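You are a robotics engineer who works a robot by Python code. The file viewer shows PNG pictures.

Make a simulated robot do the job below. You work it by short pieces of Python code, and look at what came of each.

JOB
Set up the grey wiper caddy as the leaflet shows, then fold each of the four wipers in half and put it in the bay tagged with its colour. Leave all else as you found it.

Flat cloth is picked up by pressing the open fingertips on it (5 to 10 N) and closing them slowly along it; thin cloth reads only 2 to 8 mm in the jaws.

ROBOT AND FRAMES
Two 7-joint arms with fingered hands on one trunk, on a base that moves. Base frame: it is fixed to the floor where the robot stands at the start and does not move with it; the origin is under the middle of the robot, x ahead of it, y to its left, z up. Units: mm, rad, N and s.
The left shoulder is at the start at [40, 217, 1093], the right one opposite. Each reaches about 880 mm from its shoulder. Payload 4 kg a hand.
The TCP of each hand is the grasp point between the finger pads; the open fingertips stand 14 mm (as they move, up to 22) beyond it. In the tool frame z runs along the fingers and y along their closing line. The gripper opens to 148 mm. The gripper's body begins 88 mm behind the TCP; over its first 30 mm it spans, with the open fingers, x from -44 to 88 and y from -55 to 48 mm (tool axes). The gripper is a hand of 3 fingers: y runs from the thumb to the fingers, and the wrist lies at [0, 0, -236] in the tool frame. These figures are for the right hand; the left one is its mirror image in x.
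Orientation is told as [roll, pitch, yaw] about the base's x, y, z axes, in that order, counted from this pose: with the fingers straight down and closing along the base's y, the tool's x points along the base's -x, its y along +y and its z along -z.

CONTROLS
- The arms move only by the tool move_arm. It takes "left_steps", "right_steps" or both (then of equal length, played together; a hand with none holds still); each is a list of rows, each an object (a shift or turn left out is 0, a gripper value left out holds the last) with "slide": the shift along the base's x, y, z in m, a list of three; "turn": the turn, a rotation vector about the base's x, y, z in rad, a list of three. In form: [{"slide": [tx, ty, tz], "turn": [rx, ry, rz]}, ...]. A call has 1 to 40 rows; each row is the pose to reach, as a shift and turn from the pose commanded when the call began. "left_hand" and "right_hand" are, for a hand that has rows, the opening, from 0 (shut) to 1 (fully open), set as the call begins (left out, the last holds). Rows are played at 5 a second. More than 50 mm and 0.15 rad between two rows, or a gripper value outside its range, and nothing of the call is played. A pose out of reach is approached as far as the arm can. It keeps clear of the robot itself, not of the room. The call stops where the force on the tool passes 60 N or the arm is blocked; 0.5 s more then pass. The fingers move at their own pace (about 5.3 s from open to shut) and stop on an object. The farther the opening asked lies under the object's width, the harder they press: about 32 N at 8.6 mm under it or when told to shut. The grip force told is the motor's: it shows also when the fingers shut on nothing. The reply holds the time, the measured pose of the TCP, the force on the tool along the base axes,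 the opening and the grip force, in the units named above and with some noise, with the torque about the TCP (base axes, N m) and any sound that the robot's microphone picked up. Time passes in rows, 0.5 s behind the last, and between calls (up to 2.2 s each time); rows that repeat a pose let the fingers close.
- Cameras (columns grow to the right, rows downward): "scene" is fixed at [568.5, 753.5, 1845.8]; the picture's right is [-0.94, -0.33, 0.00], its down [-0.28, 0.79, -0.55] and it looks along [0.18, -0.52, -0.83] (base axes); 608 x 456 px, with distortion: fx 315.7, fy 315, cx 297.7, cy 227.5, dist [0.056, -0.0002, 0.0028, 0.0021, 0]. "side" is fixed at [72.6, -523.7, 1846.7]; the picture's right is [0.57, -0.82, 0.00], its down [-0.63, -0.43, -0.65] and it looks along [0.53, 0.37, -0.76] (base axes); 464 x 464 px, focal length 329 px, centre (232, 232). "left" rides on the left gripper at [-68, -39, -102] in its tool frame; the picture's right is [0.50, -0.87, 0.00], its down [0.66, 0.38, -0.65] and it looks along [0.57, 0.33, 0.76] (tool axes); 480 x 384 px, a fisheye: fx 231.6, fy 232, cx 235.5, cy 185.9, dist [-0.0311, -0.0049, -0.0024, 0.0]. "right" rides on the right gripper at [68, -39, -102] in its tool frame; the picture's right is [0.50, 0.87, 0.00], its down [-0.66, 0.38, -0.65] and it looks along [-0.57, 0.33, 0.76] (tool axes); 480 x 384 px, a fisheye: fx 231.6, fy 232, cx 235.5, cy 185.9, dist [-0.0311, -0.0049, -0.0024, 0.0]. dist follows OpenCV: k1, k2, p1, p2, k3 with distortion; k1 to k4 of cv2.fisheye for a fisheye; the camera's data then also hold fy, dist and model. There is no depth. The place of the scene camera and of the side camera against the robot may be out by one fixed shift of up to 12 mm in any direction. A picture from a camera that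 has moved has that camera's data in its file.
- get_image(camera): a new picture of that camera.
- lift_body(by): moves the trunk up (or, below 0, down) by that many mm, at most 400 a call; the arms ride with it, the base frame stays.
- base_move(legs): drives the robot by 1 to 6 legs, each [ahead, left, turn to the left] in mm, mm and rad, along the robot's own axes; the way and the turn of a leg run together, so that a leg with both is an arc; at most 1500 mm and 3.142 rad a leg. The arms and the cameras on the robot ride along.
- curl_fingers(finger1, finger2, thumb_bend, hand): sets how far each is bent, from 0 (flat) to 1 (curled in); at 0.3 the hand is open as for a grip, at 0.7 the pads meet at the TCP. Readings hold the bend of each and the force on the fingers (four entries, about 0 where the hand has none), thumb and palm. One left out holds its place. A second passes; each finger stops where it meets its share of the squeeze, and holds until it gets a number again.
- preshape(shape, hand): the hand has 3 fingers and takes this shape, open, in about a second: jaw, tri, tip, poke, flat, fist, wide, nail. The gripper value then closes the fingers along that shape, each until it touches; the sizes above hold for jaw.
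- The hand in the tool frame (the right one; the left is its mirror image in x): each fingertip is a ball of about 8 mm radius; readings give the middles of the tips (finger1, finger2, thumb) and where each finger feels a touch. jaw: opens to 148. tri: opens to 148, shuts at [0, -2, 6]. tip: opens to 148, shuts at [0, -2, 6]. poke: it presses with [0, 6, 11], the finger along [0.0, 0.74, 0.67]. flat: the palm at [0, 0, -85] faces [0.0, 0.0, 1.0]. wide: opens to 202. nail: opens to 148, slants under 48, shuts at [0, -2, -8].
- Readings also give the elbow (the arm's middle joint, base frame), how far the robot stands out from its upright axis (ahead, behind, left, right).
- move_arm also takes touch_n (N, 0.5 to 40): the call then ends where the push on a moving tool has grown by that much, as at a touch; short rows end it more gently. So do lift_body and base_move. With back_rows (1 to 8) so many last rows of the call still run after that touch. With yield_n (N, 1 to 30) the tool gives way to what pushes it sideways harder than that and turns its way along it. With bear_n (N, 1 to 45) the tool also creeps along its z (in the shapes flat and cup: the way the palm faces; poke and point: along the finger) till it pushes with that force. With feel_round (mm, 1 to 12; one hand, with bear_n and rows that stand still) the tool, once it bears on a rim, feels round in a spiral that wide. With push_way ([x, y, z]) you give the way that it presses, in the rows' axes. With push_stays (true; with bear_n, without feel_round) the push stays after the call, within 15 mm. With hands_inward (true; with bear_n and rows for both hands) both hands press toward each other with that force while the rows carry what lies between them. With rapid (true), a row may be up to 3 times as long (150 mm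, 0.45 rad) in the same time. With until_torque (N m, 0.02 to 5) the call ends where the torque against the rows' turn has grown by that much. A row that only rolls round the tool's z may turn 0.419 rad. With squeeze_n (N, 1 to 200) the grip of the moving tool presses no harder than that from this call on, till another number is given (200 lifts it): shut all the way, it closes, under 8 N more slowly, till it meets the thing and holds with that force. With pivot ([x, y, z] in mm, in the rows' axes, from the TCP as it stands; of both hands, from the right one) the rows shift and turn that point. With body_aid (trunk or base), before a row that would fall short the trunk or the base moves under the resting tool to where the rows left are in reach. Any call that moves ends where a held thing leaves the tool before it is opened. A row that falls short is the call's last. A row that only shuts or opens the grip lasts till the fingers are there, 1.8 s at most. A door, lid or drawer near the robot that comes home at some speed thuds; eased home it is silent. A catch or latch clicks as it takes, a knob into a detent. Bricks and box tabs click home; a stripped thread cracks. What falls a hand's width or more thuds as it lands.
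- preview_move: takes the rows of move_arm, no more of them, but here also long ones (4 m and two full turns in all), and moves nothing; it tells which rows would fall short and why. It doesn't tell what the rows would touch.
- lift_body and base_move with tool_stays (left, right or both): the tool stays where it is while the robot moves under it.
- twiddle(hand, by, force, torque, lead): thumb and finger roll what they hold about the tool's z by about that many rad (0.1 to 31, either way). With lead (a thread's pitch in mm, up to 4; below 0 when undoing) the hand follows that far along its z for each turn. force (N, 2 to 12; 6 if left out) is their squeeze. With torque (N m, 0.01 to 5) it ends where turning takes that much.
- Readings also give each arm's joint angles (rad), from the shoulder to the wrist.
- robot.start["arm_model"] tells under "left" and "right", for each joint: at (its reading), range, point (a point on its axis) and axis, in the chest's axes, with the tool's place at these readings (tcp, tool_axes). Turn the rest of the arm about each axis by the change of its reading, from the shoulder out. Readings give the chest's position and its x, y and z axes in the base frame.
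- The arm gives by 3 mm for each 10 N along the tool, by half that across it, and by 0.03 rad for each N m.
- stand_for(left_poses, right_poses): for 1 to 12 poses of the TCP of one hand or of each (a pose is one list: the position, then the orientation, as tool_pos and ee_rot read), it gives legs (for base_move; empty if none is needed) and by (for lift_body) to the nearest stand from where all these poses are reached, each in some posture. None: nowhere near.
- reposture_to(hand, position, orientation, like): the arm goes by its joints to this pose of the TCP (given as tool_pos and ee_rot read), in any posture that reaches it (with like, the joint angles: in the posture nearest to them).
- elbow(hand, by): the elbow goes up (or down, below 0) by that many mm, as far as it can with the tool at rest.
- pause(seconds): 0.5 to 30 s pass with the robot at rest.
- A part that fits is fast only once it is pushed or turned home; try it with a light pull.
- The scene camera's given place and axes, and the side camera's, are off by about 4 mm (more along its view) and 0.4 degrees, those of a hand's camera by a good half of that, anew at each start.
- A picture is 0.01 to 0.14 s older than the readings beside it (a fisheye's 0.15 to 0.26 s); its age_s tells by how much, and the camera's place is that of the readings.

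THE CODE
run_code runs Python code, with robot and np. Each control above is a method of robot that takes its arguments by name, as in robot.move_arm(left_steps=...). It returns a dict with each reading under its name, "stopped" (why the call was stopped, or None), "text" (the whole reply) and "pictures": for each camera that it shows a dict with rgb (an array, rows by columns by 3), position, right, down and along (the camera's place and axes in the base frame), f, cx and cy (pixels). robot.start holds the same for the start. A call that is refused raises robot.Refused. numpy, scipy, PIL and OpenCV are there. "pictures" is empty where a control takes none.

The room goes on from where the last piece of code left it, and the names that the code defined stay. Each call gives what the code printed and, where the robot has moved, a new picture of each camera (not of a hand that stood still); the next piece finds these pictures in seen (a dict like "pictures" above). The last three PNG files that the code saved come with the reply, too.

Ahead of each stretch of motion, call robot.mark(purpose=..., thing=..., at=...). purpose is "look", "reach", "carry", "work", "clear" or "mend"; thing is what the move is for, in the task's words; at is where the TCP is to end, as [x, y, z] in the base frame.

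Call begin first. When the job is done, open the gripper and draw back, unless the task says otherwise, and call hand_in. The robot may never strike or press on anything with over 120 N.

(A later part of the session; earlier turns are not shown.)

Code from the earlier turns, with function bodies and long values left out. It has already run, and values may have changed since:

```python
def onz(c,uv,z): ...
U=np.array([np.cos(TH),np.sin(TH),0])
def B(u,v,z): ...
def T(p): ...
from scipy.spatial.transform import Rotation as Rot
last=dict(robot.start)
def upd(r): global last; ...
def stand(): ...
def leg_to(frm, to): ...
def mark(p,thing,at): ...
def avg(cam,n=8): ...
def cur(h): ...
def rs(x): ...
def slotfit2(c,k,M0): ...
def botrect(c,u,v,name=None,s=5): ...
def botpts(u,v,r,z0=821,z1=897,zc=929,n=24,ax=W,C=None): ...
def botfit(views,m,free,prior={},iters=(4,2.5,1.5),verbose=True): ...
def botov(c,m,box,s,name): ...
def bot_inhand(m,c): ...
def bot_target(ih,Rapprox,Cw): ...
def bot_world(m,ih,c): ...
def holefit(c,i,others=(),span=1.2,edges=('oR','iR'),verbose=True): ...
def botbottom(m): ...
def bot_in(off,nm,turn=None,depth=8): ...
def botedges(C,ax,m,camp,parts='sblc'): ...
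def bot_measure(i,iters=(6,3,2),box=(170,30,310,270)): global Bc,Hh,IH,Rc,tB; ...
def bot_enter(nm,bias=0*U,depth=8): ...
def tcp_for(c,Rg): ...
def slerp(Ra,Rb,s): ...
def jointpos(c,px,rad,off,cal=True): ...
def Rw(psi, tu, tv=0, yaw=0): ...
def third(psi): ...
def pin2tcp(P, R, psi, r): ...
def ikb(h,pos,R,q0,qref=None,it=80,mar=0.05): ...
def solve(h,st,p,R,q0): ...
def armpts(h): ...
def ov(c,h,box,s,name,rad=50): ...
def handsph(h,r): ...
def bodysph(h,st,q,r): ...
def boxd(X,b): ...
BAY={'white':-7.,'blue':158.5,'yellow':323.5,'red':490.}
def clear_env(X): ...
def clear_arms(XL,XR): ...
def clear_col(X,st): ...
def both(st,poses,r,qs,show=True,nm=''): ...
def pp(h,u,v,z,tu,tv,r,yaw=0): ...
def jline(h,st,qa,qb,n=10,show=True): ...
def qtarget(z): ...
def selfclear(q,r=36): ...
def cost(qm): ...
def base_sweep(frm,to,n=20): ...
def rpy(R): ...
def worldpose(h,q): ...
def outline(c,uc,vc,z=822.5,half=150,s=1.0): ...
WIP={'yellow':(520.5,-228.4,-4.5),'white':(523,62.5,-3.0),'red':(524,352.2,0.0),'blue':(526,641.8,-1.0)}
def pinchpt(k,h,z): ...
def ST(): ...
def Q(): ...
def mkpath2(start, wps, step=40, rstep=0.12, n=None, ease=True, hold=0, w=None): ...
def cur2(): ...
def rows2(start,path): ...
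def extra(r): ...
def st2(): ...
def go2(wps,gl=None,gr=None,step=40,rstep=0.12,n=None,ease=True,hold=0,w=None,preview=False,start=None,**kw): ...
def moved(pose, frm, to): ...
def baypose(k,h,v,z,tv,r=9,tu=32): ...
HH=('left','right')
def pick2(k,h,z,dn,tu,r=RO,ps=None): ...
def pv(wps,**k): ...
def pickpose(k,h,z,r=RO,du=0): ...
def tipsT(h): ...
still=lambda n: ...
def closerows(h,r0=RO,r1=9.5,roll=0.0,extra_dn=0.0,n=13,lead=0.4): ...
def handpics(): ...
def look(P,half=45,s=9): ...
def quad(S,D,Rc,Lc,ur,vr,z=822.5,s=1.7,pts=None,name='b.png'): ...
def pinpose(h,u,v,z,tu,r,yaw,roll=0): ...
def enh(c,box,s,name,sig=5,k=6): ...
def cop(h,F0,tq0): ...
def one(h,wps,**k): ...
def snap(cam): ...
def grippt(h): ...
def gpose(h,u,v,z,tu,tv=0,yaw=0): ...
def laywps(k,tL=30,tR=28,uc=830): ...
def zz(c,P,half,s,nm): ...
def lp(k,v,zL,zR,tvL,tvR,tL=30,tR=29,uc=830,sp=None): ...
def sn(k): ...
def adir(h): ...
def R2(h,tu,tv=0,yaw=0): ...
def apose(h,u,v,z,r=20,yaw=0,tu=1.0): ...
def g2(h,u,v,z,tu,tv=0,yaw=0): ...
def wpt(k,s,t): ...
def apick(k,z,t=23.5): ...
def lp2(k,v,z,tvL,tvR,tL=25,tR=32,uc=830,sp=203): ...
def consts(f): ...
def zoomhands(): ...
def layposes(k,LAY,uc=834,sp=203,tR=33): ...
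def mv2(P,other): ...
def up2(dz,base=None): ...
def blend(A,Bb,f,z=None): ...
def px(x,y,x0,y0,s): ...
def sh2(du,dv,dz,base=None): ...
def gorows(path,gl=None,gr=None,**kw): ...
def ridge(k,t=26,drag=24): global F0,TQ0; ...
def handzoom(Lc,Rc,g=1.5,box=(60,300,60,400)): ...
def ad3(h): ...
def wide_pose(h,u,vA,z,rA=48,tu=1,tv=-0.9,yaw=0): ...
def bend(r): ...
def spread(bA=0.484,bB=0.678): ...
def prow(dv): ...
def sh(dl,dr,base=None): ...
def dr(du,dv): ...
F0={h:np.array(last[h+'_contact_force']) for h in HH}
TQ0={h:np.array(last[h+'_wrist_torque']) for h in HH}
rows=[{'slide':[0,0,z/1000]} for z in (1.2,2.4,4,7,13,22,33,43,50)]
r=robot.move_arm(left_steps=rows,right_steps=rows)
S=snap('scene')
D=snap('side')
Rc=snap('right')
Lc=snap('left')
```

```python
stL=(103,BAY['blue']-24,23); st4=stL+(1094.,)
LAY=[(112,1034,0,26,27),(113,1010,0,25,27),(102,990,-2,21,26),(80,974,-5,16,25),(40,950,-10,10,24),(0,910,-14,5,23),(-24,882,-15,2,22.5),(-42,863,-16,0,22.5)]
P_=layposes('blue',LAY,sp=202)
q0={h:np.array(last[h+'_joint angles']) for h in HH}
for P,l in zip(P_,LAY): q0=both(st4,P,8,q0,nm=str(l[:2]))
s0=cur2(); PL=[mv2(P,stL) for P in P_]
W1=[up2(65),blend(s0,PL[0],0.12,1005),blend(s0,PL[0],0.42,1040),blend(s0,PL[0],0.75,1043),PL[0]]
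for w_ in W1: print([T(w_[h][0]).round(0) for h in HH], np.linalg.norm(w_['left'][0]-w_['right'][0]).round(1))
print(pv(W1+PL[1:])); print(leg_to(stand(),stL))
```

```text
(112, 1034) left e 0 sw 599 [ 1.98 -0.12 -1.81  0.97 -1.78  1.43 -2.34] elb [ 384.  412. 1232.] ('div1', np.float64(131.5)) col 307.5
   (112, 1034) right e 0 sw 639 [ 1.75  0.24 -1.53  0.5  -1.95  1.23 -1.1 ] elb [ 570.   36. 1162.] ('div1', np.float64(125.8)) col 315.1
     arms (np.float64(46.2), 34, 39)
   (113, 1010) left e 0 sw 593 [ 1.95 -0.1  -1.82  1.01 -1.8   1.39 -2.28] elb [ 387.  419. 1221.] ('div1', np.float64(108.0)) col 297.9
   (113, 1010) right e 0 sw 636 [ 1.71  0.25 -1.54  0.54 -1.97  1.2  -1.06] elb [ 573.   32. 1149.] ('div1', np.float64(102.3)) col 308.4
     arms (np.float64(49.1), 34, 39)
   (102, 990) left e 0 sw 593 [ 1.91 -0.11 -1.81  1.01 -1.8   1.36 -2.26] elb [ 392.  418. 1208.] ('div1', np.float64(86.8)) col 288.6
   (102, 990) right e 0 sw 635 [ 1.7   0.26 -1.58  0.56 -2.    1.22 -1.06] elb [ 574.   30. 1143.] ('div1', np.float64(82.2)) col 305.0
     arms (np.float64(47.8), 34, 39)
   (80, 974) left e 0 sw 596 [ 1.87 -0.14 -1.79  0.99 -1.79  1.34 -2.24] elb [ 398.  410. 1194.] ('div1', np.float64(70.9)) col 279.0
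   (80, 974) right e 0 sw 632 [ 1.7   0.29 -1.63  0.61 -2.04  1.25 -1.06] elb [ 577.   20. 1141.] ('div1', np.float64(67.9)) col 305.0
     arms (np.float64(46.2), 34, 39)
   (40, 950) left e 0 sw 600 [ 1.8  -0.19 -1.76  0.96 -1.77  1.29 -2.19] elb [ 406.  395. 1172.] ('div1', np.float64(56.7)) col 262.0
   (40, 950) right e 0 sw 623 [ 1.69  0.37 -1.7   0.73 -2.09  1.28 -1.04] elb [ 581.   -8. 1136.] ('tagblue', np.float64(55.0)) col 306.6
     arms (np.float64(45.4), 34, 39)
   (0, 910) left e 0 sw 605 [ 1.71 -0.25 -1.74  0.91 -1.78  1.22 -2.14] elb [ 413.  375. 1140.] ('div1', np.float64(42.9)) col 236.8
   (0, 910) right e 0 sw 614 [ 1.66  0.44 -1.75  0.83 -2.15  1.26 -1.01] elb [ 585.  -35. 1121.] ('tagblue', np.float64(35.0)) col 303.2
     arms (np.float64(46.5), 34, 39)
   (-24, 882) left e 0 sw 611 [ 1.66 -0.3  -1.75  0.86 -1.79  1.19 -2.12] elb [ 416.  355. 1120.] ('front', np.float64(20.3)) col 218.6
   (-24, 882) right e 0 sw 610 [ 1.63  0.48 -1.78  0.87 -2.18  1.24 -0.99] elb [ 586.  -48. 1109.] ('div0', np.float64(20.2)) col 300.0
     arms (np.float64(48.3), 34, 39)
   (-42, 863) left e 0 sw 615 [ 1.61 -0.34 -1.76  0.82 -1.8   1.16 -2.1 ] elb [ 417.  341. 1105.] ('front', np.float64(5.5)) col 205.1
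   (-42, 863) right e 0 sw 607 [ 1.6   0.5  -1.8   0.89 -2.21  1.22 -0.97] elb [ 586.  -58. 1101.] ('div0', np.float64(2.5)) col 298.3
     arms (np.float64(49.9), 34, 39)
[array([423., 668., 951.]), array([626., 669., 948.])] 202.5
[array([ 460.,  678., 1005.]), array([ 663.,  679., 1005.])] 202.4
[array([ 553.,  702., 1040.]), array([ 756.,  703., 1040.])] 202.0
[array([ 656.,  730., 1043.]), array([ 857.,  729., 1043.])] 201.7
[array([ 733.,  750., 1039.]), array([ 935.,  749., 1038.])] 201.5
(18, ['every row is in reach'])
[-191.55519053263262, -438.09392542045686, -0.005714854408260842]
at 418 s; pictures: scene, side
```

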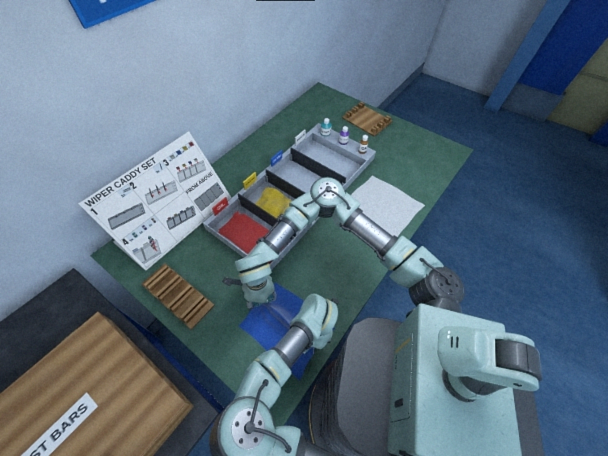

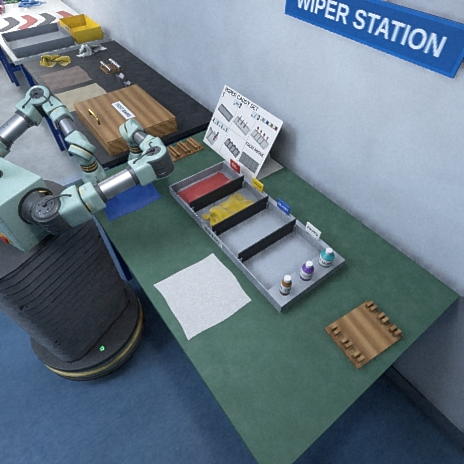

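```python
stL=(101,BAY['blue']-24,23)
s0=cur2(); PL=[mv2(P,stL) for P in P_]
W1=[up2(65),blend(s0,PL[0],0.12,1005),blend(s0,PL[0],0.42,1040),blend(s0,PL[0],0.75,1043),PL[0]]
res=pv(W1+PL[1:]); print(res)
if res[1]==['every row is in reach']:
    mark('carry','blue wiper',P_[0]['right'][0])
    go2(W1,step=24,rstep=0.09)
    if not last.get('stopped'):
        r=robot.base_move(legs=[leg_to(stand(),stL)]); upd(r); extra(r); st2()
    for h in HH: print(h,grippt(h)[1],last[h+'_bend'])
```

```text
(18, ['every row is in reach'])
left t 423.4 T [ 734.6  749.9 1039.3] zdir [ 0.46  0.   -0.89] ydir [0.77 0.5  0.4 ] F [ 0.3 -0.1  0.1] tq [ 0.03  0.08 -0.04] gap 0.0 gf 0.0 stop None
   q [ 1.99 -0.1  -1.8   1.02 -1.79  1.43 -2.31] elb [ 385.  898. 1237.] tips [[-7.8, 4.8, 6.7], [11.1, 6.4, 8.0], [0.0, -6.1, 4.9]] stand [106.8 612.6  23.3] chestz 1094.3
   ff [0.0, 0.0, 0.2, 0.0, 0.0, 0.0] meanF [1.17, 1.71, 4.54]
right t 423.4 T [ 935.4  748.8 1038. ] zdir [ 0.55  0.37 -0.75] ydir [ 0.   -0.9  -0.44] F [ 0.9  0.6 -1.2] tq [0.03 0.02 0.09] gap 3.7 gf 0.0 stop None
   q [ 1.77  0.29 -1.57  0.62 -1.95  1.22 -1.01] elb [ 578.  498. 1166.] tips [[10.0, 7.7, 7.6], [-9.6, 6.5, 7.2], [0.1, -8.8, 6.5]] stand [106.8 612.6  23.3] chestz 1094.3
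   ff [0.0, 0.0, 0.0, 0.0, 0.0, 0.0] meanF [0.1, 2.19, 6.5]
left t 427.4 T [ 726.4  270.7 1039.7] zdir [ 0.46 -0.   -0.89] ydir [0.77 0.5  0.39] F [ 0.5  0.7 -0.7] tq [-0.07  0.06 -0.12] gap 0.0 gf 0.0 stop None
   q [ 1.99 -0.09 -1.8   1.02 -1.79  1.42 -2.3 ] elb [ 377.  423. 1237.] tips [[-7.8, 4.8, 6.7], [11.1, 6.4, 8.0], [0.0, -6.1, 4.9]] stand [ 92.9 136.1  23. ] chestz 1094.3
   ff [0.0, 0.0, 0.0, 0.0, 0.1, 0.0] meanF [1.17, 1.71, 4.54]
right t 427.4 T [ 926.8  268.5 1038.1] zdir [ 0.54  0.37 -0.75] ydir [ 0.01 -0.9  -0.44] F [ 0.2  1.7 -1.4] tq [-0.1  -0.1  -0.07] gap 3.7 gf 0.1 stop None
   q [ 1.77  0.29 -1.57  0.61 -1.95  1.23 -1.03] elb [ 569.   20. 1166.] tips [[10.0, 7.7, 7.6], [-9.6, 6.5, 7.2], [0.1, -8.8, 6.5]] stand [ 92.9 136.1  23. ] chestz 1094.3
   ff [0.1, 0.0, 0.0, 0.0, 0.0, 0.1] meanF [0.1, 2.19, 6.5]
left [ 727.03  275.81 1032.7 ] [0.69, 0.67, 0.71]
right [ 926.47  273.25 1031.15] [0.67, 0.68, 0.69]
at 429 s; pictures: scene, right, left, side
```

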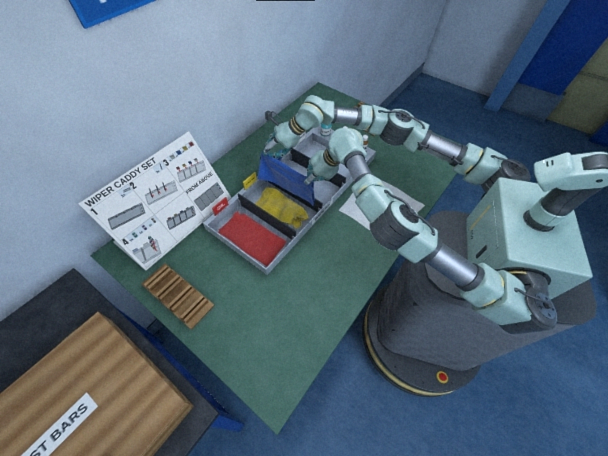

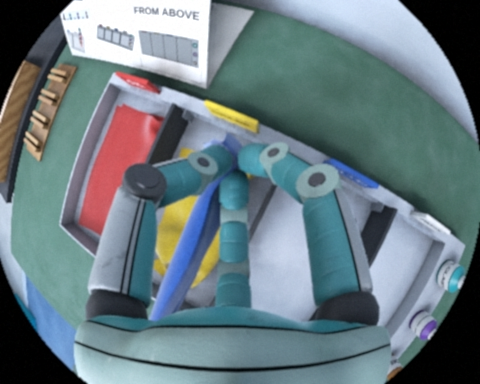

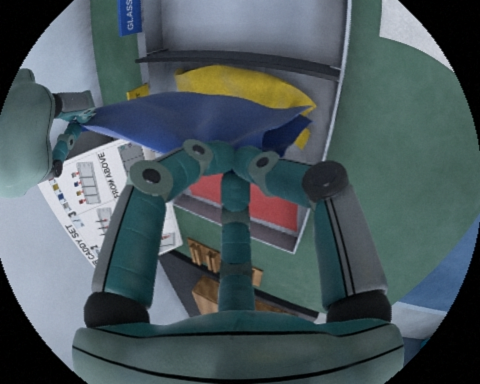

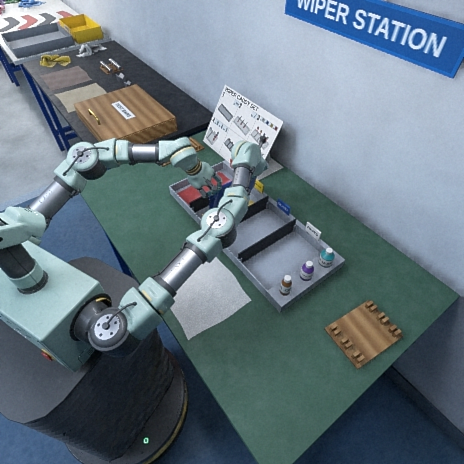

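```python
s0=cur2()
Lc=sn('left')
print([T(onz(Lc,q,910)).round(0) for q in [(316,106),(312,121),(230,96),(170,93),(130,102)]])
P_=layposes('blue',LAY,sp=202,uc=832)
res=pv(P_[1:]); print(res)
if res[1]==['every row is in reach']:
    mark('carry','blue wiper (lay it in the blue bay)',P_[-1]['right'][0])
    go2(P_[1:],step=15,rstep=0.06)
    for h in HH: print(h,grippt(h)[1],last[h+'_bend'])
```

```text
[array([705., 268., 910.]), array([706., 285., 910.]), array([800., 276., 910.]), array([890., 282., 910.]), array([984., 303., 910.])]
(8, ['every row is in reach'])
left t 434.0 T [728.8 116.7 868.9] zdir [ 0.39 -0.25 -0.89] ydir [0.8  0.57 0.18] F [-0.6  0.9 -0.7] tq [-0.16 -0.06 -0.07] gap 0.0 gf 0.2 stop None
   q [ 1.63 -0.33 -1.76  0.86 -1.81  1.15 -2.06] elb [ 413.  348. 1110.] tips [[-7.8, 4.8, 6.7], [11.1, 6.4, 8.0], [0.0, -6.1, 4.9]] stand [ 92.9 136.1  23. ] chestz 1094.3
   ff [0.1, 0.1, 0.0, 0.1, 0.1, 0.0] meanF [1.17, 1.71, 4.54]
right t 434.0 T [929.6 115.4 868.3] zdir [ 0.55  0.   -0.84] ydir [ 0. -1.  0.] F [ 0.2  0.2 -2.5] tq [ 0.   -0.17  0.04] gap 3.7 gf 0.0 stop None
   q [ 1.64  0.52 -1.84  0.94 -2.19  1.21 -0.94] elb [ 582.  -63. 1109.] tips [[10.0, 7.7, 7.6], [-9.6, 6.5, 7.2], [0.1, -8.8, 6.5]] stand [ 92.9 136.1  23. ] chestz 1094.3
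   ff [0.0, 0.0, 0.0, 0.0, 0.0, 0.0] meanF [0.1, 2.19, 6.5]
left [728.84 119.49 860.87] [0.69, 0.67, 0.71]
right [929.37 116.54 860.  ] [0.67, 0.68, 0.69]
at 434 s; pictures: scene, right, left, side
```

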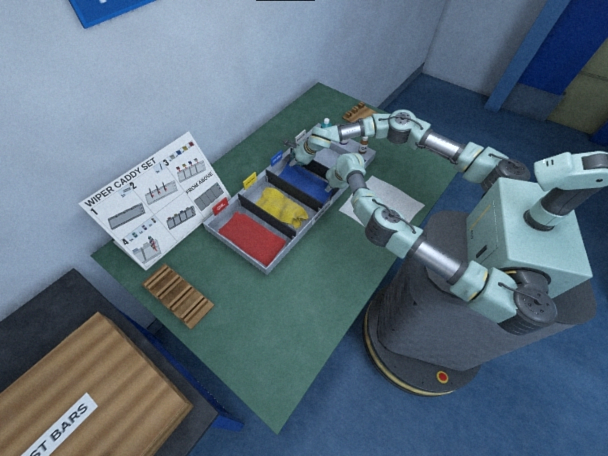

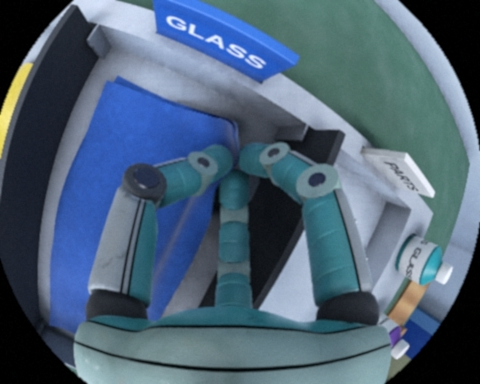

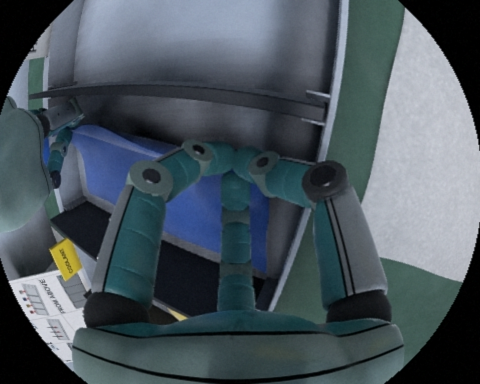

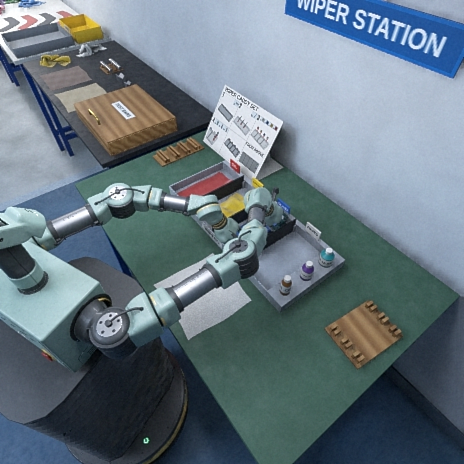

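```python
s0=cur2()
mark('clear','blue wiper',sh2(-16,12,70)['right'][0])
r=gorows([sh2(0,0,0),sh2(0,0.5,1),sh2(0,2,4),sh2(0,5,16),sh2(0,8,36),sh2(-6,10,56),sh2(-16,12,70)],gl=17/148,gr=17/148)
S=avg('scene',2); D=avg('side',2); Rc=avg('right',2); Lc=avg('left',2)
quad(S,D,Rc,Lc,(370,1000),(-100,280),z=824,s=0.85)
stW=(103,BAY['white']-24,23)
def wpick(k,z,c=None,tA=(24,23.5),rA=(41,37.5),SNl=-101,SNr=102):
    out={}
    for h,s_,t_,r_,tv in (('left',SNl,tA[0],rA[0],-0.4),('right',SNr,tA[1],rA[1],-0.7)):
        u_,v_=wpt(k,s_,t_); out[h]=wide_pose(h,u_,v_,z,rA=r_,tv=tv,yaw=WIP[k][2])
    return out
q0={h:np.array(last[h+'_joint angles']) for h in HH}
for z in (905,831): q0=both(stW+(1094.,),wpick('white',z),20,q0,nm=str(z))
```

```text
left t 436.2 T [712.2 128.8 939.1] zdir [ 0.39 -0.25 -0.89] ydir [0.8  0.57 0.19] F [ 1.5  0.8 -0.7] tq [-0.15  0.27 -0.17] gap 17.4 gf 0.0 stop None
   q [ 1.77 -0.25 -1.72  1.01 -1.78  1.23 -2.03] elb [ 407.  374. 1160.] tips [[-15.7, 9.2, 6.0], [14.7, 7.7, 5.8], [0.2, -16.8, 6.2]] stand [ 92.9 136.1  23. ] chestz 1094.3
   ff [0.0, 0.0, 0.0, 0.0, 0.0, 0.1] meanF [1.17, 1.71, 4.54]
right t 436.2 T [913.7 126.9 938.6] zdir [ 0.55  0.   -0.84] ydir [ 0. -1.  0.] F [-0.5 -0.5 -2.7] tq [ 0.09 -0.31  0.09] gap 16.6 gf 0.0 stop None
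   q [ 1.77  0.53 -1.87  1.03 -2.18  1.35 -0.96] elb [ 577.  -68. 1153.] tips [[14.5, 7.7, 5.8], [-14.5, 8.0, 5.8], [-0.3, -15.6, 6.1]] stand [ 92.9 136.1  23. ] chestz 1094.3
   ff [0.1, 0.0, 0.1, 0.1, 0.1, 0.0] meanF [0.1, 2.19, 6.5]
   905 left e 0 sw 393 [ 1.95  0.08 -1.78  2.05 -1.73  1.47 -1.6 ] elb [ 365.  315. 1227.] ('front', np.float64(225.5)) col 40.5
   905 right e 0 sw 481 [ 1.81  0.51 -1.78  1.67 -1.93  1.78 -0.54] elb [ 578. -229. 1171.] ('front', np.float64(50.8)) col 224.4
     arms (np.float64(92.9), 26, 26)
   831 left e 0 sw 390 [ 1.83  0.04 -1.9   2.06 -1.89  1.37 -1.49] elb [ 384.  309. 1179.] ('front', np.float64(209.3)) col 40.6
   831 right e 0 sw 479 [ 1.68  0.51 -1.81  1.68 -2.01  1.66 -0.47] elb [ 585. -226. 1125.] ('front', np.float64(10.7)) col 224.4
     arms (np.float64(92.9), 26, 26)
at 436 s; pictures: scene, right, left, side, b.png
```

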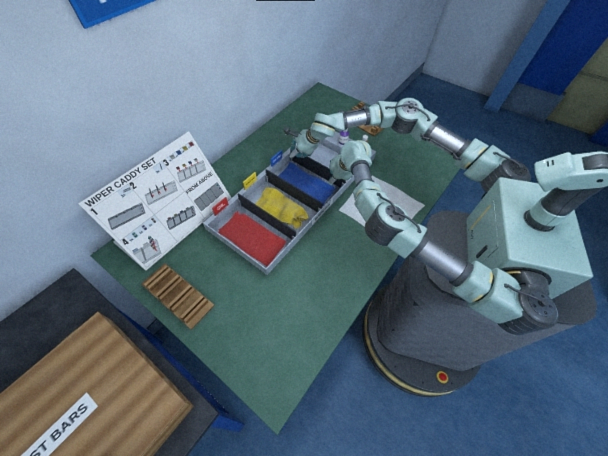

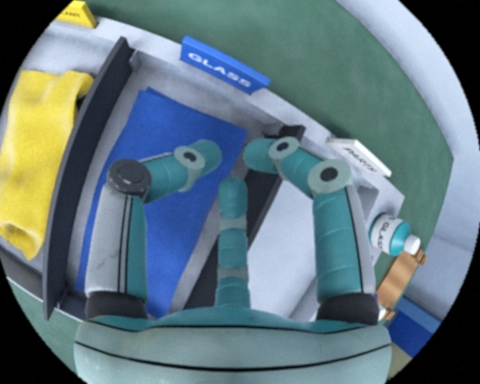

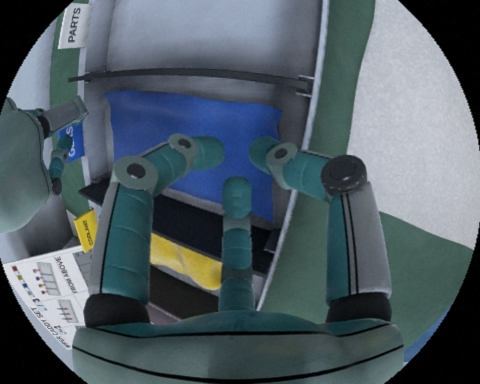

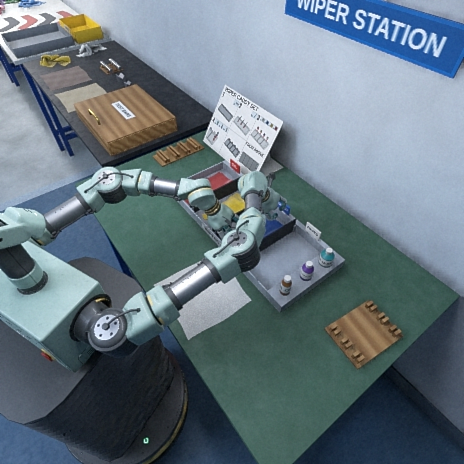

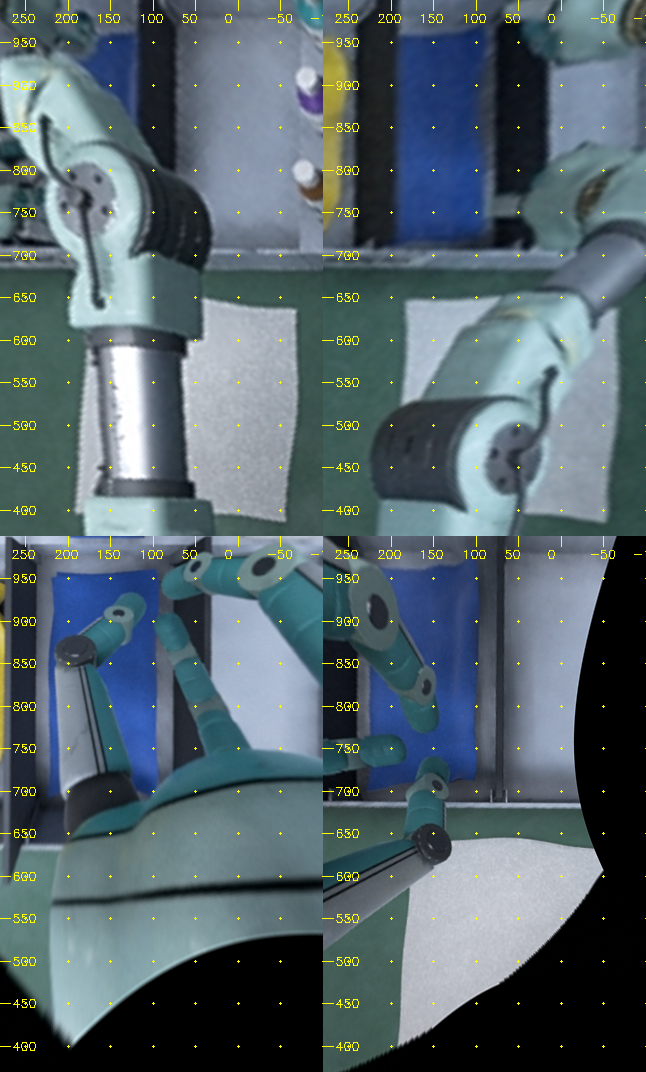

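```python
stW=(104,BAY['white']-24,23)
s0=cur2()
PB=mv2(wpick('white',900),stW)
Wr=[blend(s0,PB,0.3,956),blend(s0,PB,0.6,952),blend(s0,PB,0.88,930),PB]
res=pv(Wr); print(res)
q0={h:np.array(last[h+'_joint angles']) for h in HH}
for w_ in Wr: q0=both(ST(),w_,18,q0)
if res[1]==['every row is in reach']:
    mark('reach','white wiper',wpick('white',835)['right'][0])
    go2(Wr,step=38,rstep=0.1)
    r=robot.base_move(legs=[leg_to(stand(),stW)]); upd(r); extra(r)
    r=robot.curl_fingers(finger1=0.678,finger2=0.678,thumb_bend=0.545,hand='right'); upd(r)
    r=robot.curl_fingers(finger1=0.678,finger2=0.523,thumb_bend=0.678,hand='left'); upd(r)
    st2()
    for h in HH: print(h,tipsT(h))
    S=avg('scene',2); D=avg('side',2); Rc=avg('right',3); Lc=avg('left',3)
    quad(S,D,Rc,Lc,(370,680),(-95,215),s=1.7)
```

```text
(10, ['every row is in reach'])
    left e 0 sw 544 [ 1.88 -0.12 -1.74  1.34 -1.75  1.35 -1.92] elb [ 384.  419. 1201.] ('front', np.float64(93.4)) col 208.7
    right e 0 sw 563 [ 1.86  0.53 -1.89  1.23 -2.11  1.57 -0.92] elb [ 565.  -72. 1182.] ('div0', np.float64(73.9)) col 320.2
     arms (np.float64(75.6), 33, 40)
    left e 0 sw 481 [ 1.95 -0.01 -1.74  1.67 -1.73  1.43 -1.8 ] elb [ 366.  455. 1226.] ('front', np.float64(152.2)) col 135.8
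    right e 0 sw 527 [ 1.9   0.54 -1.86  1.44 -2.03  1.72 -0.79] elb [ 562.  -74. 1194.] ('div1', np.float64(60.3)) col 311.4
     arms (np.float64(87.3), 33, 40)
    left e 0 sw 420 [ 1.97  0.06 -1.76  1.94 -1.73  1.47 -1.67] elb [ 355.  477. 1232.] ('front', np.float64(213.5)) col 68.9
    right e 0 sw 494 [ 1.86  0.52 -1.81  1.61 -1.96  1.78 -0.63] elb [ 565.  -67. 1184.] ('div1', np.float64(45.2)) col 251.8
     arms (np.float64(94.2), 26, 26)
    left e 0 sw 391 [ 1.94  0.07 -1.78  2.05 -1.75  1.47 -1.59] elb [ 357.  483. 1223.] ('front', np.float64(234.9)) col 40.8
    right e 0 sw 480 [ 1.8   0.51 -1.78  1.67 -1.94  1.77 -0.53] elb [ 569.  -62. 1168.] ('front', np.float64(57.2)) col 224.7
     arms (np.float64(94.9), 26, 26)
left t 439.7 T [411.2 217.9 906.1] zdir [ 0.01 -0.01 -1.  ] ydir [0.89 0.45 0.  ] F [ 0.8 -0.6 -0.4] tq [0.1  0.14 0.  ] gap 17.4 gf 0.0 stop None
   q [ 1.94  0.09 -1.76  2.09 -1.76  1.48 -1.57] elb [ 363.  487. 1220.] tips [[-15.3, 7.7, 5.9], [14.7, 7.7, 5.8], [0.2, -16.8, 6.2]] stand [ 92.9 136.1  23. ] chestz 1094.2
   ff [0.0, 0.1, 0.1, 0.0, 0.0, 0.0] meanF [1.17, 1.71, 4.54]
right t 439.7 T [614.2 210.9 906.1] zdir [ 0.02 -0.01 -1.  ] ydir [-0.06 -1.    0.01] F [ 0.  -0.1 -0.1] tq [-0.    0.01  0.  ] gap 16.6 gf 0.1 stop None
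   q [ 1.82  0.52 -1.79  1.72 -1.93  1.76 -0.49] elb [ 574.  -64. 1172.] tips [[14.5, 7.7, 5.8], [-14.4, 7.8, 5.9], [-0.3, -15.6, 6.1]] stand [ 92.9 136.1  23. ] chestz 1094.2
   ff [0.0, 0.1, 0.0, 0.0, 0.0, 0.0] meanF [0.1, 2.19, 6.5]
left t 443.4 T [421.9  50.8 906.1] zdir [ 0.01 -0.01 -1.  ] ydir [0.89 0.45 0.  ] F [ 1.1 -1.3 -0.6] tq [ 0.23  0.19 -0.01] gap 8.5 gf 0.1 stop None
   q [ 1.94  0.09 -1.76  2.09 -1.76  1.48 -1.57] elb [ 374.  319. 1220.] tips [[-11.7, 7.9, 6.1], [35.1, 19.8, 5.9], [0.1, -13.2, 6.5]] stand [106.1 -30.   23.1] chestz 1094.2
   ff [0.0, 0.1, 0.0, 0.1, 0.1, 0.0] meanF [0.53, -1.66, -0.63]
right t 443.4 T [624.6  44.6 905.7] zdir [ 0.02 -0.01 -1.  ] ydir [-0.06 -1.    0.01] F [-0.2  1.2 -1.1] tq [-0.2  -0.03  0.  ] gap 30.7 gf 0.1 stop None
   q [ 1.82  0.52 -1.79  1.72 -1.93  1.76 -0.49] elb [ 584. -232. 1171.] tips [[10.7, 6.7, 5.9], [-11.5, 7.3, 6.0], [0.1, -37.5, 5.8]] stand [106.1 -30.   23.1] chestz 1094.2
   ff [0.1, 0.1, 0.1, 0.0, 0.2, 0.0] meanF [-0.11, 0.9, -0.95]
left [[434.3  43.8 900.2]
 [423.7  90.9 899.7]
 [410.1  44.8 899.6]]
right [[635.   37.2 900.1]
 [612.8  37.9 899.6]
 [626.9  81.9 899.4]]
at 443 s; pictures: scene, right, left, side, b.png
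```

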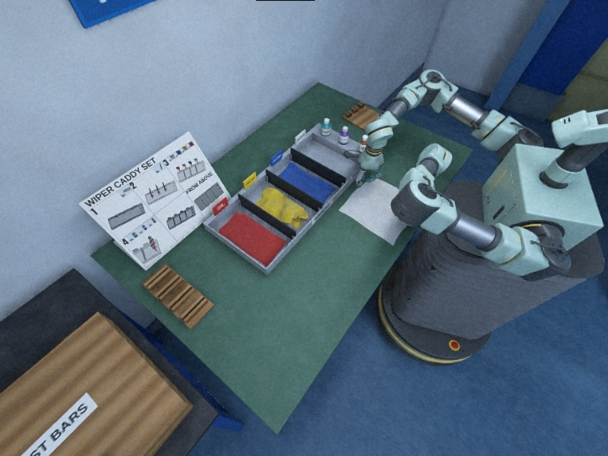

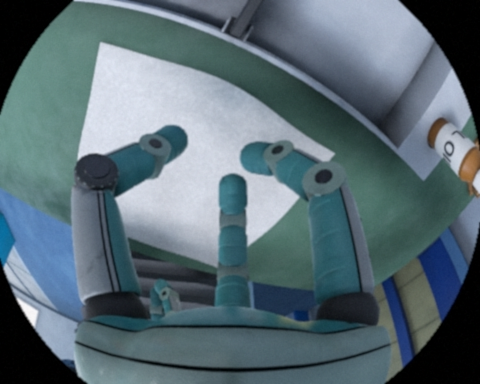

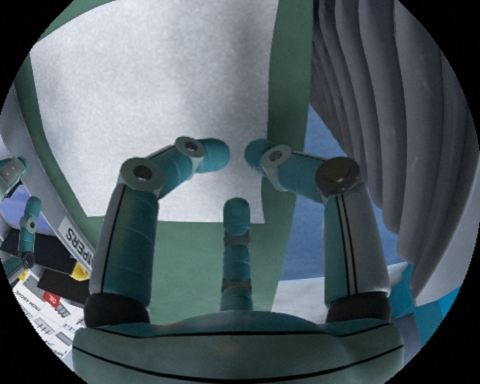

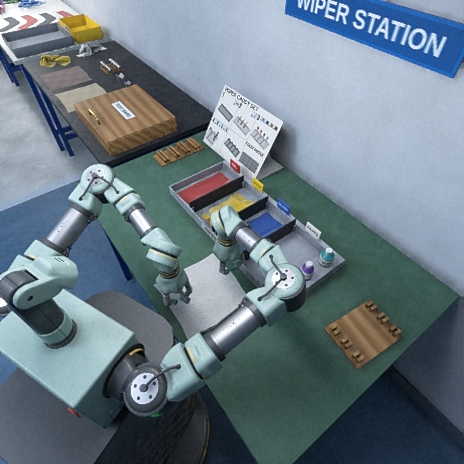

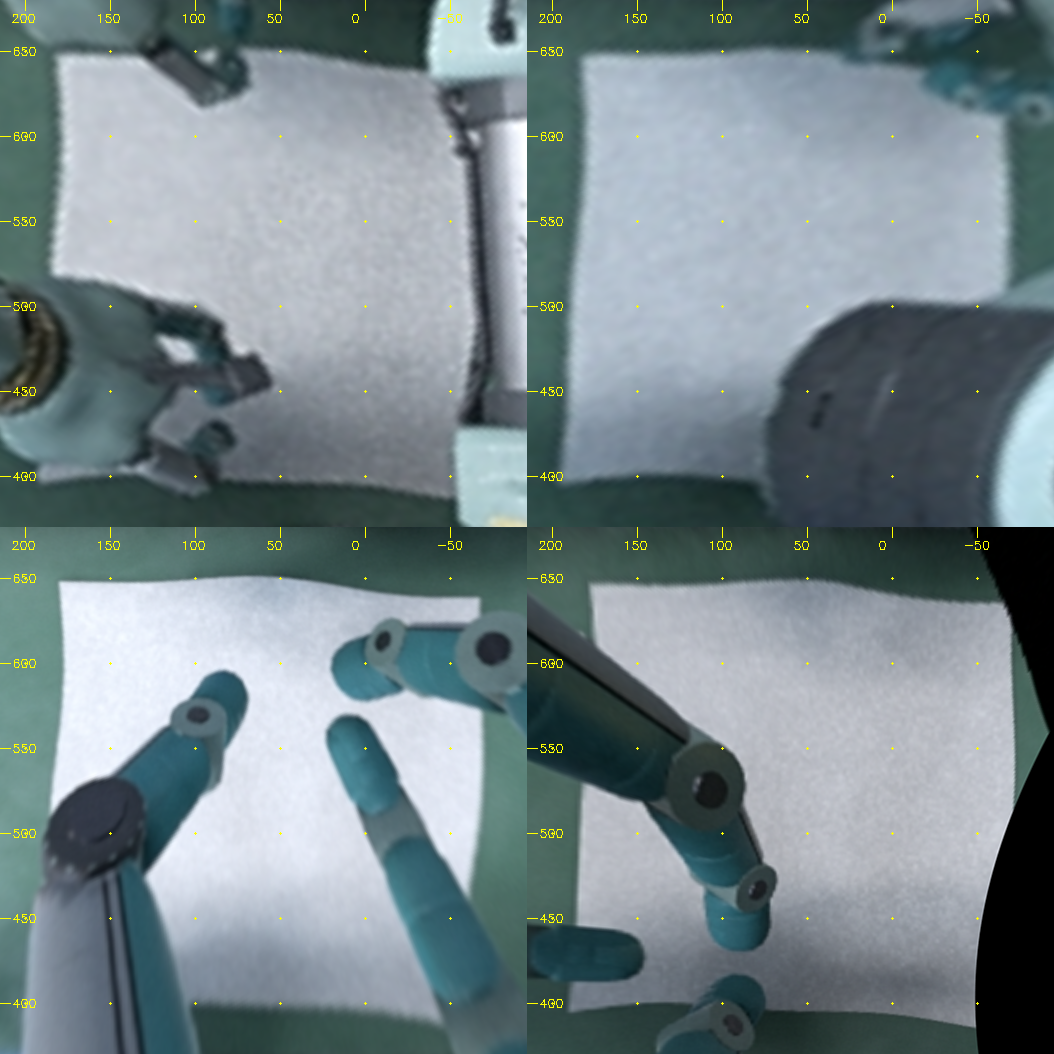

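```python
def tipfix(h,target,roll=0):
    p,R=cur(h); ia={'left':1,'right':2}[h]
    a=np.array(last[h+'_fingertips'][ia]); R1=Rot.from_rotvec(U*np.radians(roll)).as_matrix()@R
    return (B(*target)-R1@a,R1)
PW={'left':tipfix('left',(421.8,89,835.2),-0.3),'right':tipfix('right',(626.5,79.7,833.3),-0.3)}
for h in HH:
    p,R=PW[h]; print(h,[T(p+R@np.array(t)).round(1) for t in last[h+'_fingertips']])
go2([PW],step=20)
for h in HH: print(h,tipsT(h))
mark('work','white wiper (pinch up its middle line)',cur('right')[0]+np.array([0,0,-4]))
F0={h:np.array(last[h+'_contact_force']) for h in HH}; TQ0={h:np.array(last[h+'_wrist_torque']) for h in HH}
r=robot.move_arm(left_steps=still(7),right_steps=still(7),bear_n=3.5,push_way=[0,0,-1])
upd(r); extra(r)
for h in HH: print(h,tipsT(h),cop(h,F0[h],TQ0[h]),last[h+'_bend'],last[h+'_mean force'])
```

```text
left [array([432.4,  41.9, 836. ]), array([421.8,  89. , 835.2]), array([408.2,  42.8, 835.3])]
right [array([634.6,  35. , 834.2]), array([612.4,  35.6, 833.7]), array([626.5,  79.7, 833.3])]
left t 445.2 T [419.9  49.  842.3] zdir [ 0.01 -0.01 -1.  ] ydir [0.89 0.45 0.  ] F [ 0.7 -0.9 -1. ] tq [0.18 0.12 0.01] gap 8.5 gf 0.2 stop None
   q [ 1.82  0.05 -1.87  2.1  -1.91  1.41 -1.46] elb [ 391.  313. 1177.] tips [[-11.7, 7.9, 6.1], [36.3, 20.9, 5.9], [0.1, -13.2, 6.5]] stand [106.1 -30.   23.1] chestz 1094.2
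   ff [0.0, 0.0, 0.0, 0.0, 0.0, 0.1] meanF [0.53, -1.66, -0.63]
right t 445.2 T [624.3  41.8 839.8] zdir [ 0.02 -0.01 -1.  ] ydir [-0.06 -1.    0.01] F [-0.5  0.7 -0.2] tq [-0.13 -0.09  0.01] gap 30.7 gf 0.0 stop None
   q [ 1.7   0.52 -1.82  1.74 -2.01  1.66 -0.42] elb [ 591. -230. 1131.] tips [[10.7, 6.7, 5.9], [-11.5, 7.3, 6.0], [0.1, -37.5, 5.8]] stand [106.1 -30.   23.1] chestz 1094.2
   ff [0.0, 0.0, 0.1, 0.0, 0.1, 0.0] meanF [-0.11, 0.9, -0.95]
left [[432.3  42.  836.4]
 [422.1  90.7 835.9]
 [408.1  43.  835.8]]
right [[634.7  34.4 834.2]
 [612.5  35.1 833.7]
 [626.6  79.2 833.5]]
left [[431.8  41.4 831.3]
 [421.6  89.3 831.2]
 [407.7  42.4 830.7]] (array([ 9.2, -0. ]), np.float64(6.9)) [0.67, 0.52, 0.67] [-0.2, -0.67, 1.71]
right [[634.4  34.2 830.6]
 [612.2  34.9 830.1]
 [626.3  79.  830. ]] (array([-2.2,  6.5]), np.float64(4.4)) [0.67, 0.67, 0.54] [-0.02, 0.47, 2.18]
at 447 s; pictures: scene, right, left, side
```

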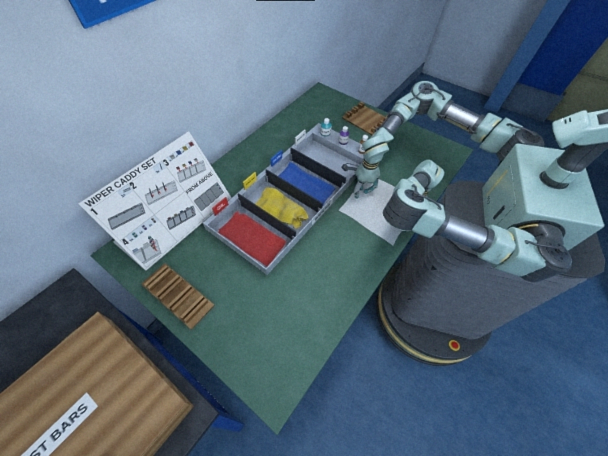

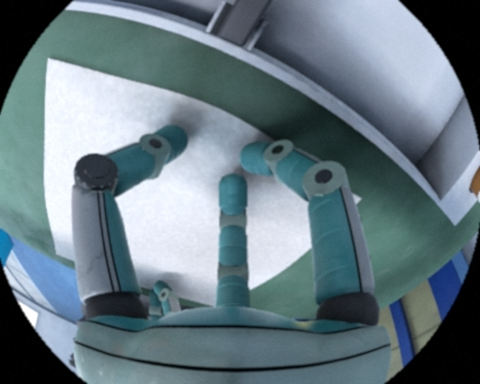

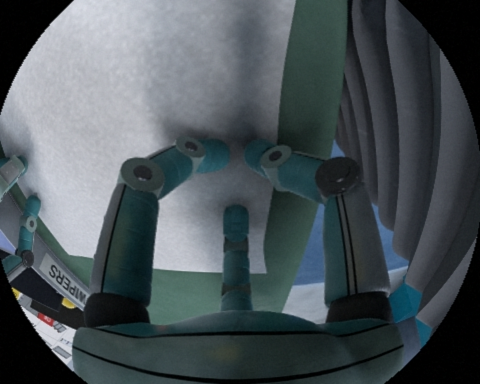

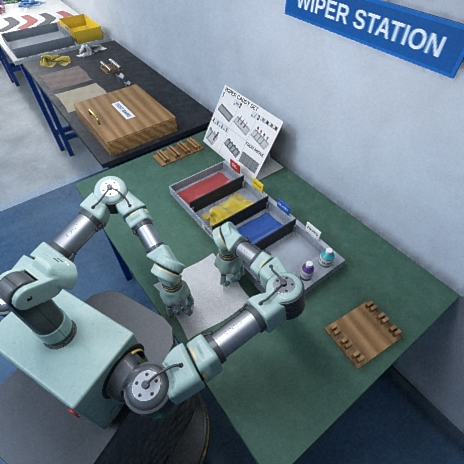

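```python
r=robot.curl_fingers(thumb_bend=0.645,hand='right'); upd(r)
r=robot.curl_fingers(finger2=0.66,hand='left'); upd(r)
for h in HH: print(h,tipsT(h),cop(h,F0[h],TQ0[h]),last[h+'_bend'])
S=avg('scene',1); D=avg('side',1); Rc=avg('right',2); Lc=avg('left',2)
quad(S,D,Rc,Lc,(370,680),(-95,215),s=1.7); handzoom(Lc,Rc,g=1.1,box=(70,300,0,340))
```

```text
left [[432.5  46.5 834.8]
 [421.7  86.9 831.5]
 [408.4  47.4 834.1]] (array([14. , 38.6]), np.float64(14.9)) [0.67, 0.55, 0.67]
right [[634.4  36.3 830.6]
 [612.2  37.  830.1]
 [624.4  65.1 830.3]] (array([14.8, 29.5]), np.float64(3.0)) [0.67, 0.67, 0.64]
at 449 s; pictures: scene, right, left, side, b.png, h.png
```

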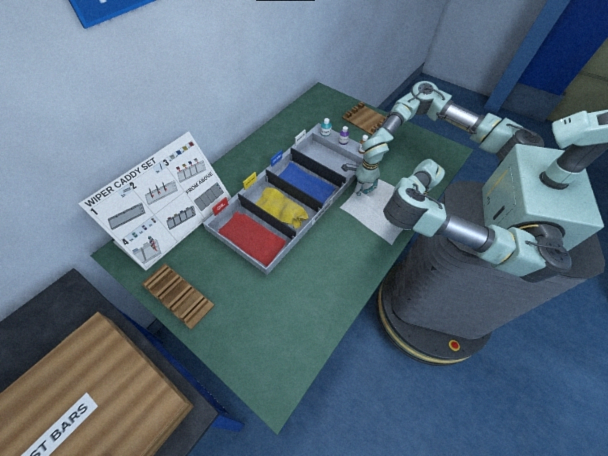

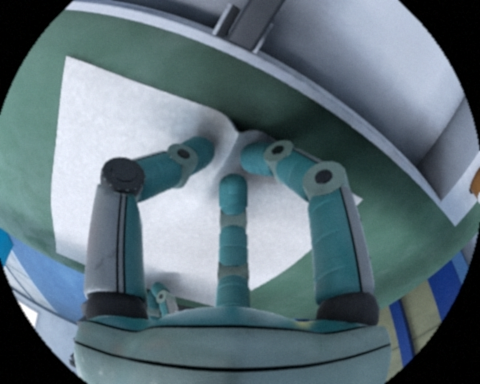

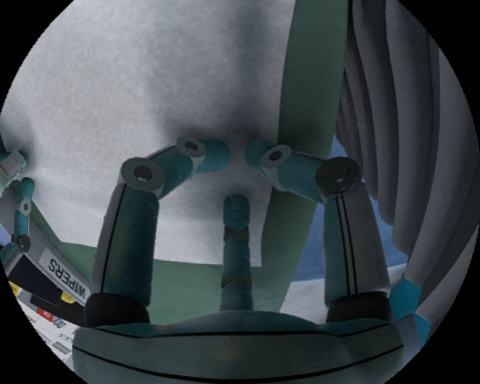

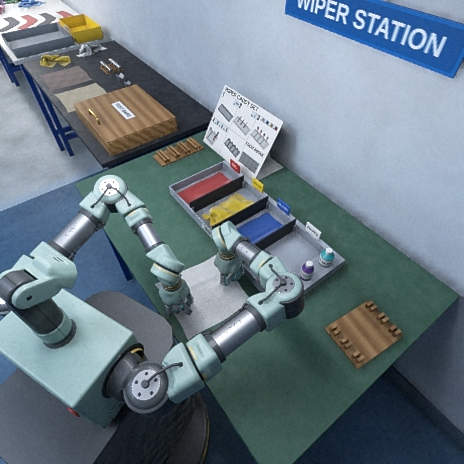

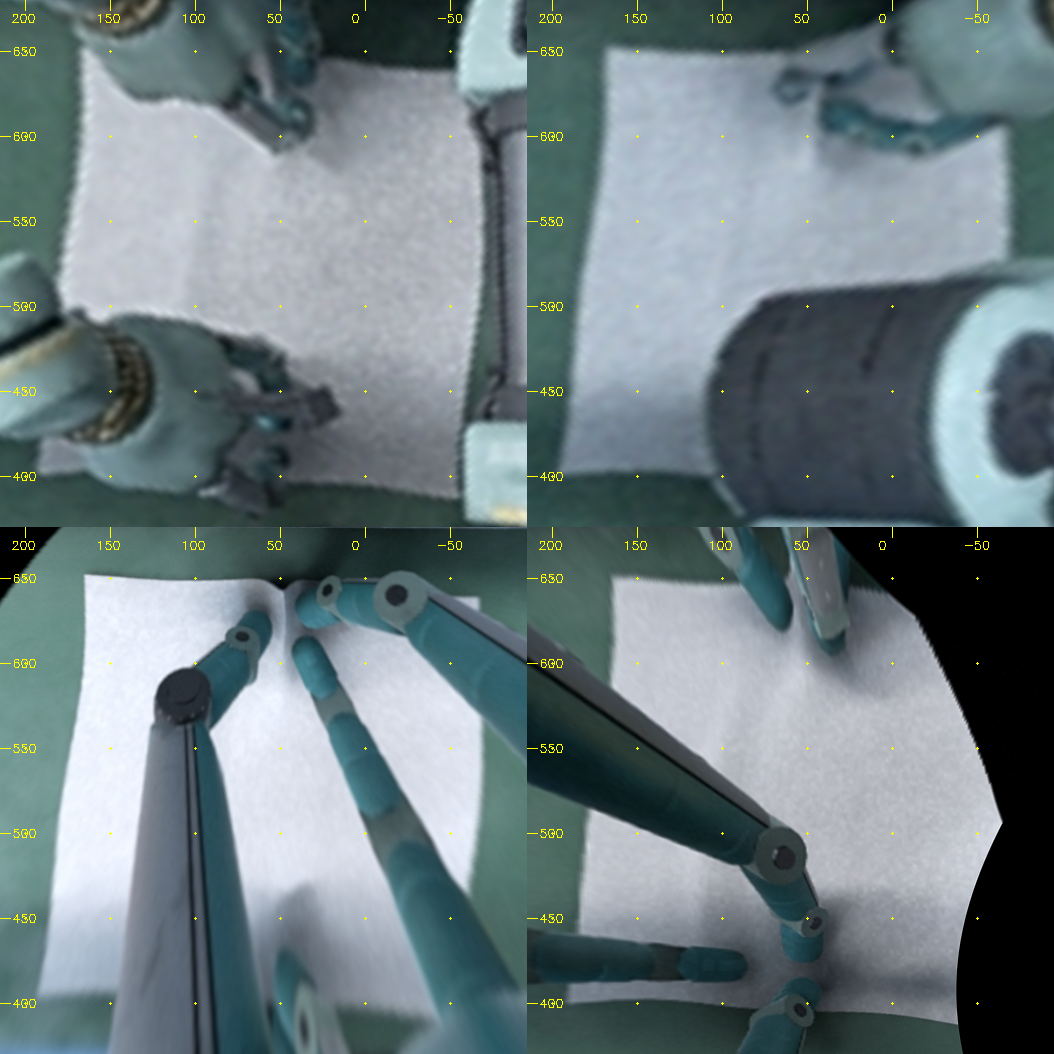

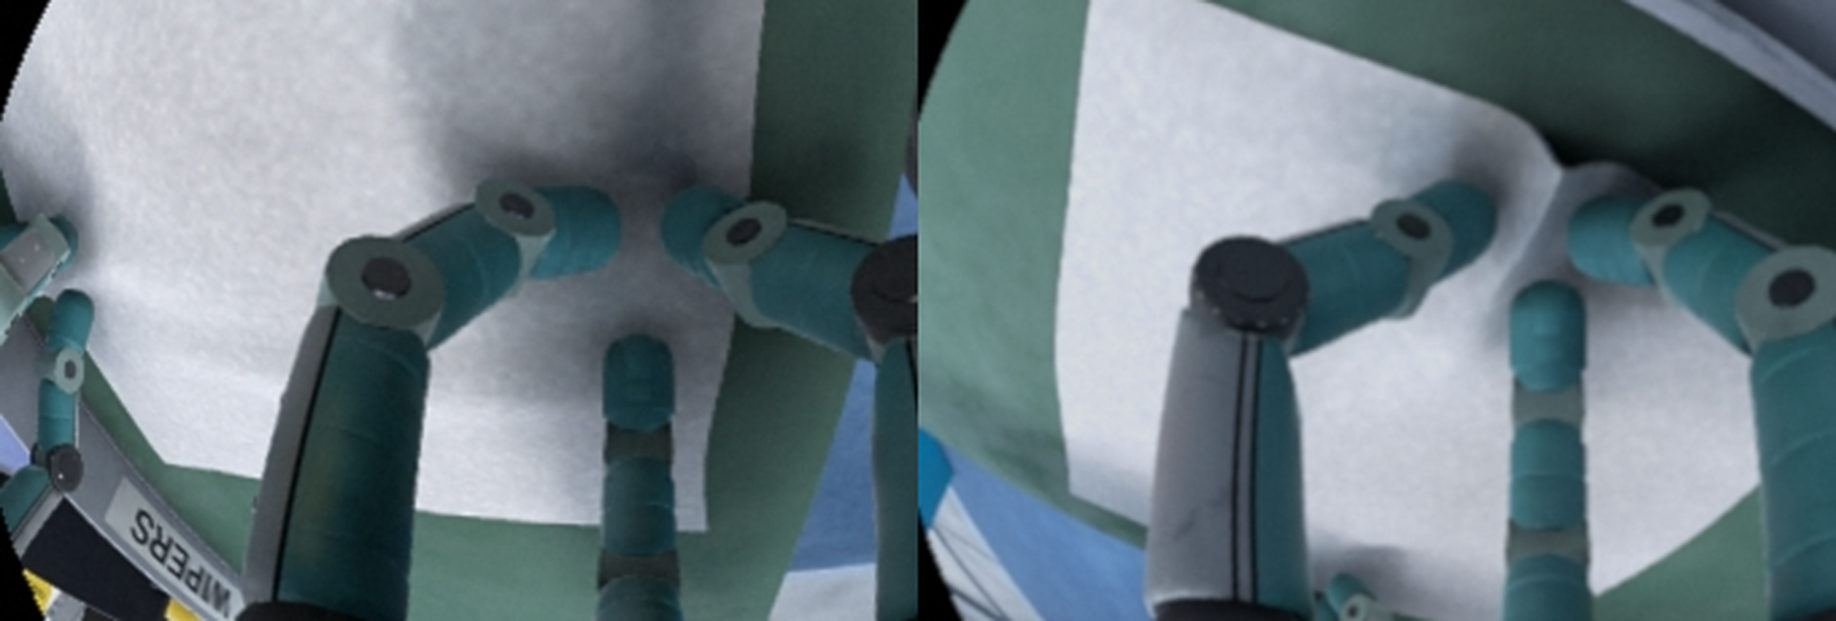

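```python
r=robot.move_arm(left_steps=[{'slide':[0,0,z/1000]} for z in (0.8,1.3,1.7)]); upd(r)
print(tipsT('left'),cop('left',F0['left'],TQ0['left']),last['left_bend'],last['left_fingertips'])
if last['left_bend'][1]<0.61:
    r=robot.curl_fingers(finger2=0.66,hand='left'); upd(r)
for h in HH: print(h,tipsT(h),cop(h,F0[h],TQ0[h]),last[h+'_bend'])
S=avg('scene',1); D=avg('side',1); Rc=avg('right',2); Lc=avg('left',2)
quad(S,D,Rc,Lc,(370,680),(-95,215),s=1.7); handzoom(Lc,Rc,g=1.1,box=(70,300,0,340))
```

```text
[[432.3  42.6 832. ]
 [421.2  67.2 831.9]
 [408.1  43.6 831.4]] (array([-32.8, -14.7]), np.float64(2.8)) [0.67, 0.65, 0.67] [[-11.7, 7.9, 6.1], [15.2, 9.2, 5.7], [0.1, -13.2, 6.5]]
left [[432.3  42.6 832. ]
 [421.2  67.2 831.9]
 [408.1  43.6 831.4]] (array([-32.8, -14.7]), np.float64(2.8)) [0.67, 0.65, 0.67]
right [[634.5  35.6 830.6]
 [612.3  36.3 830.1]
 [624.5  64.4 830.3]] (array([-18.4,  29. ]), np.float64(2.4)) [0.67, 0.67, 0.64]
at 450 s; pictures: scene, left, side, b.png, h.png
```

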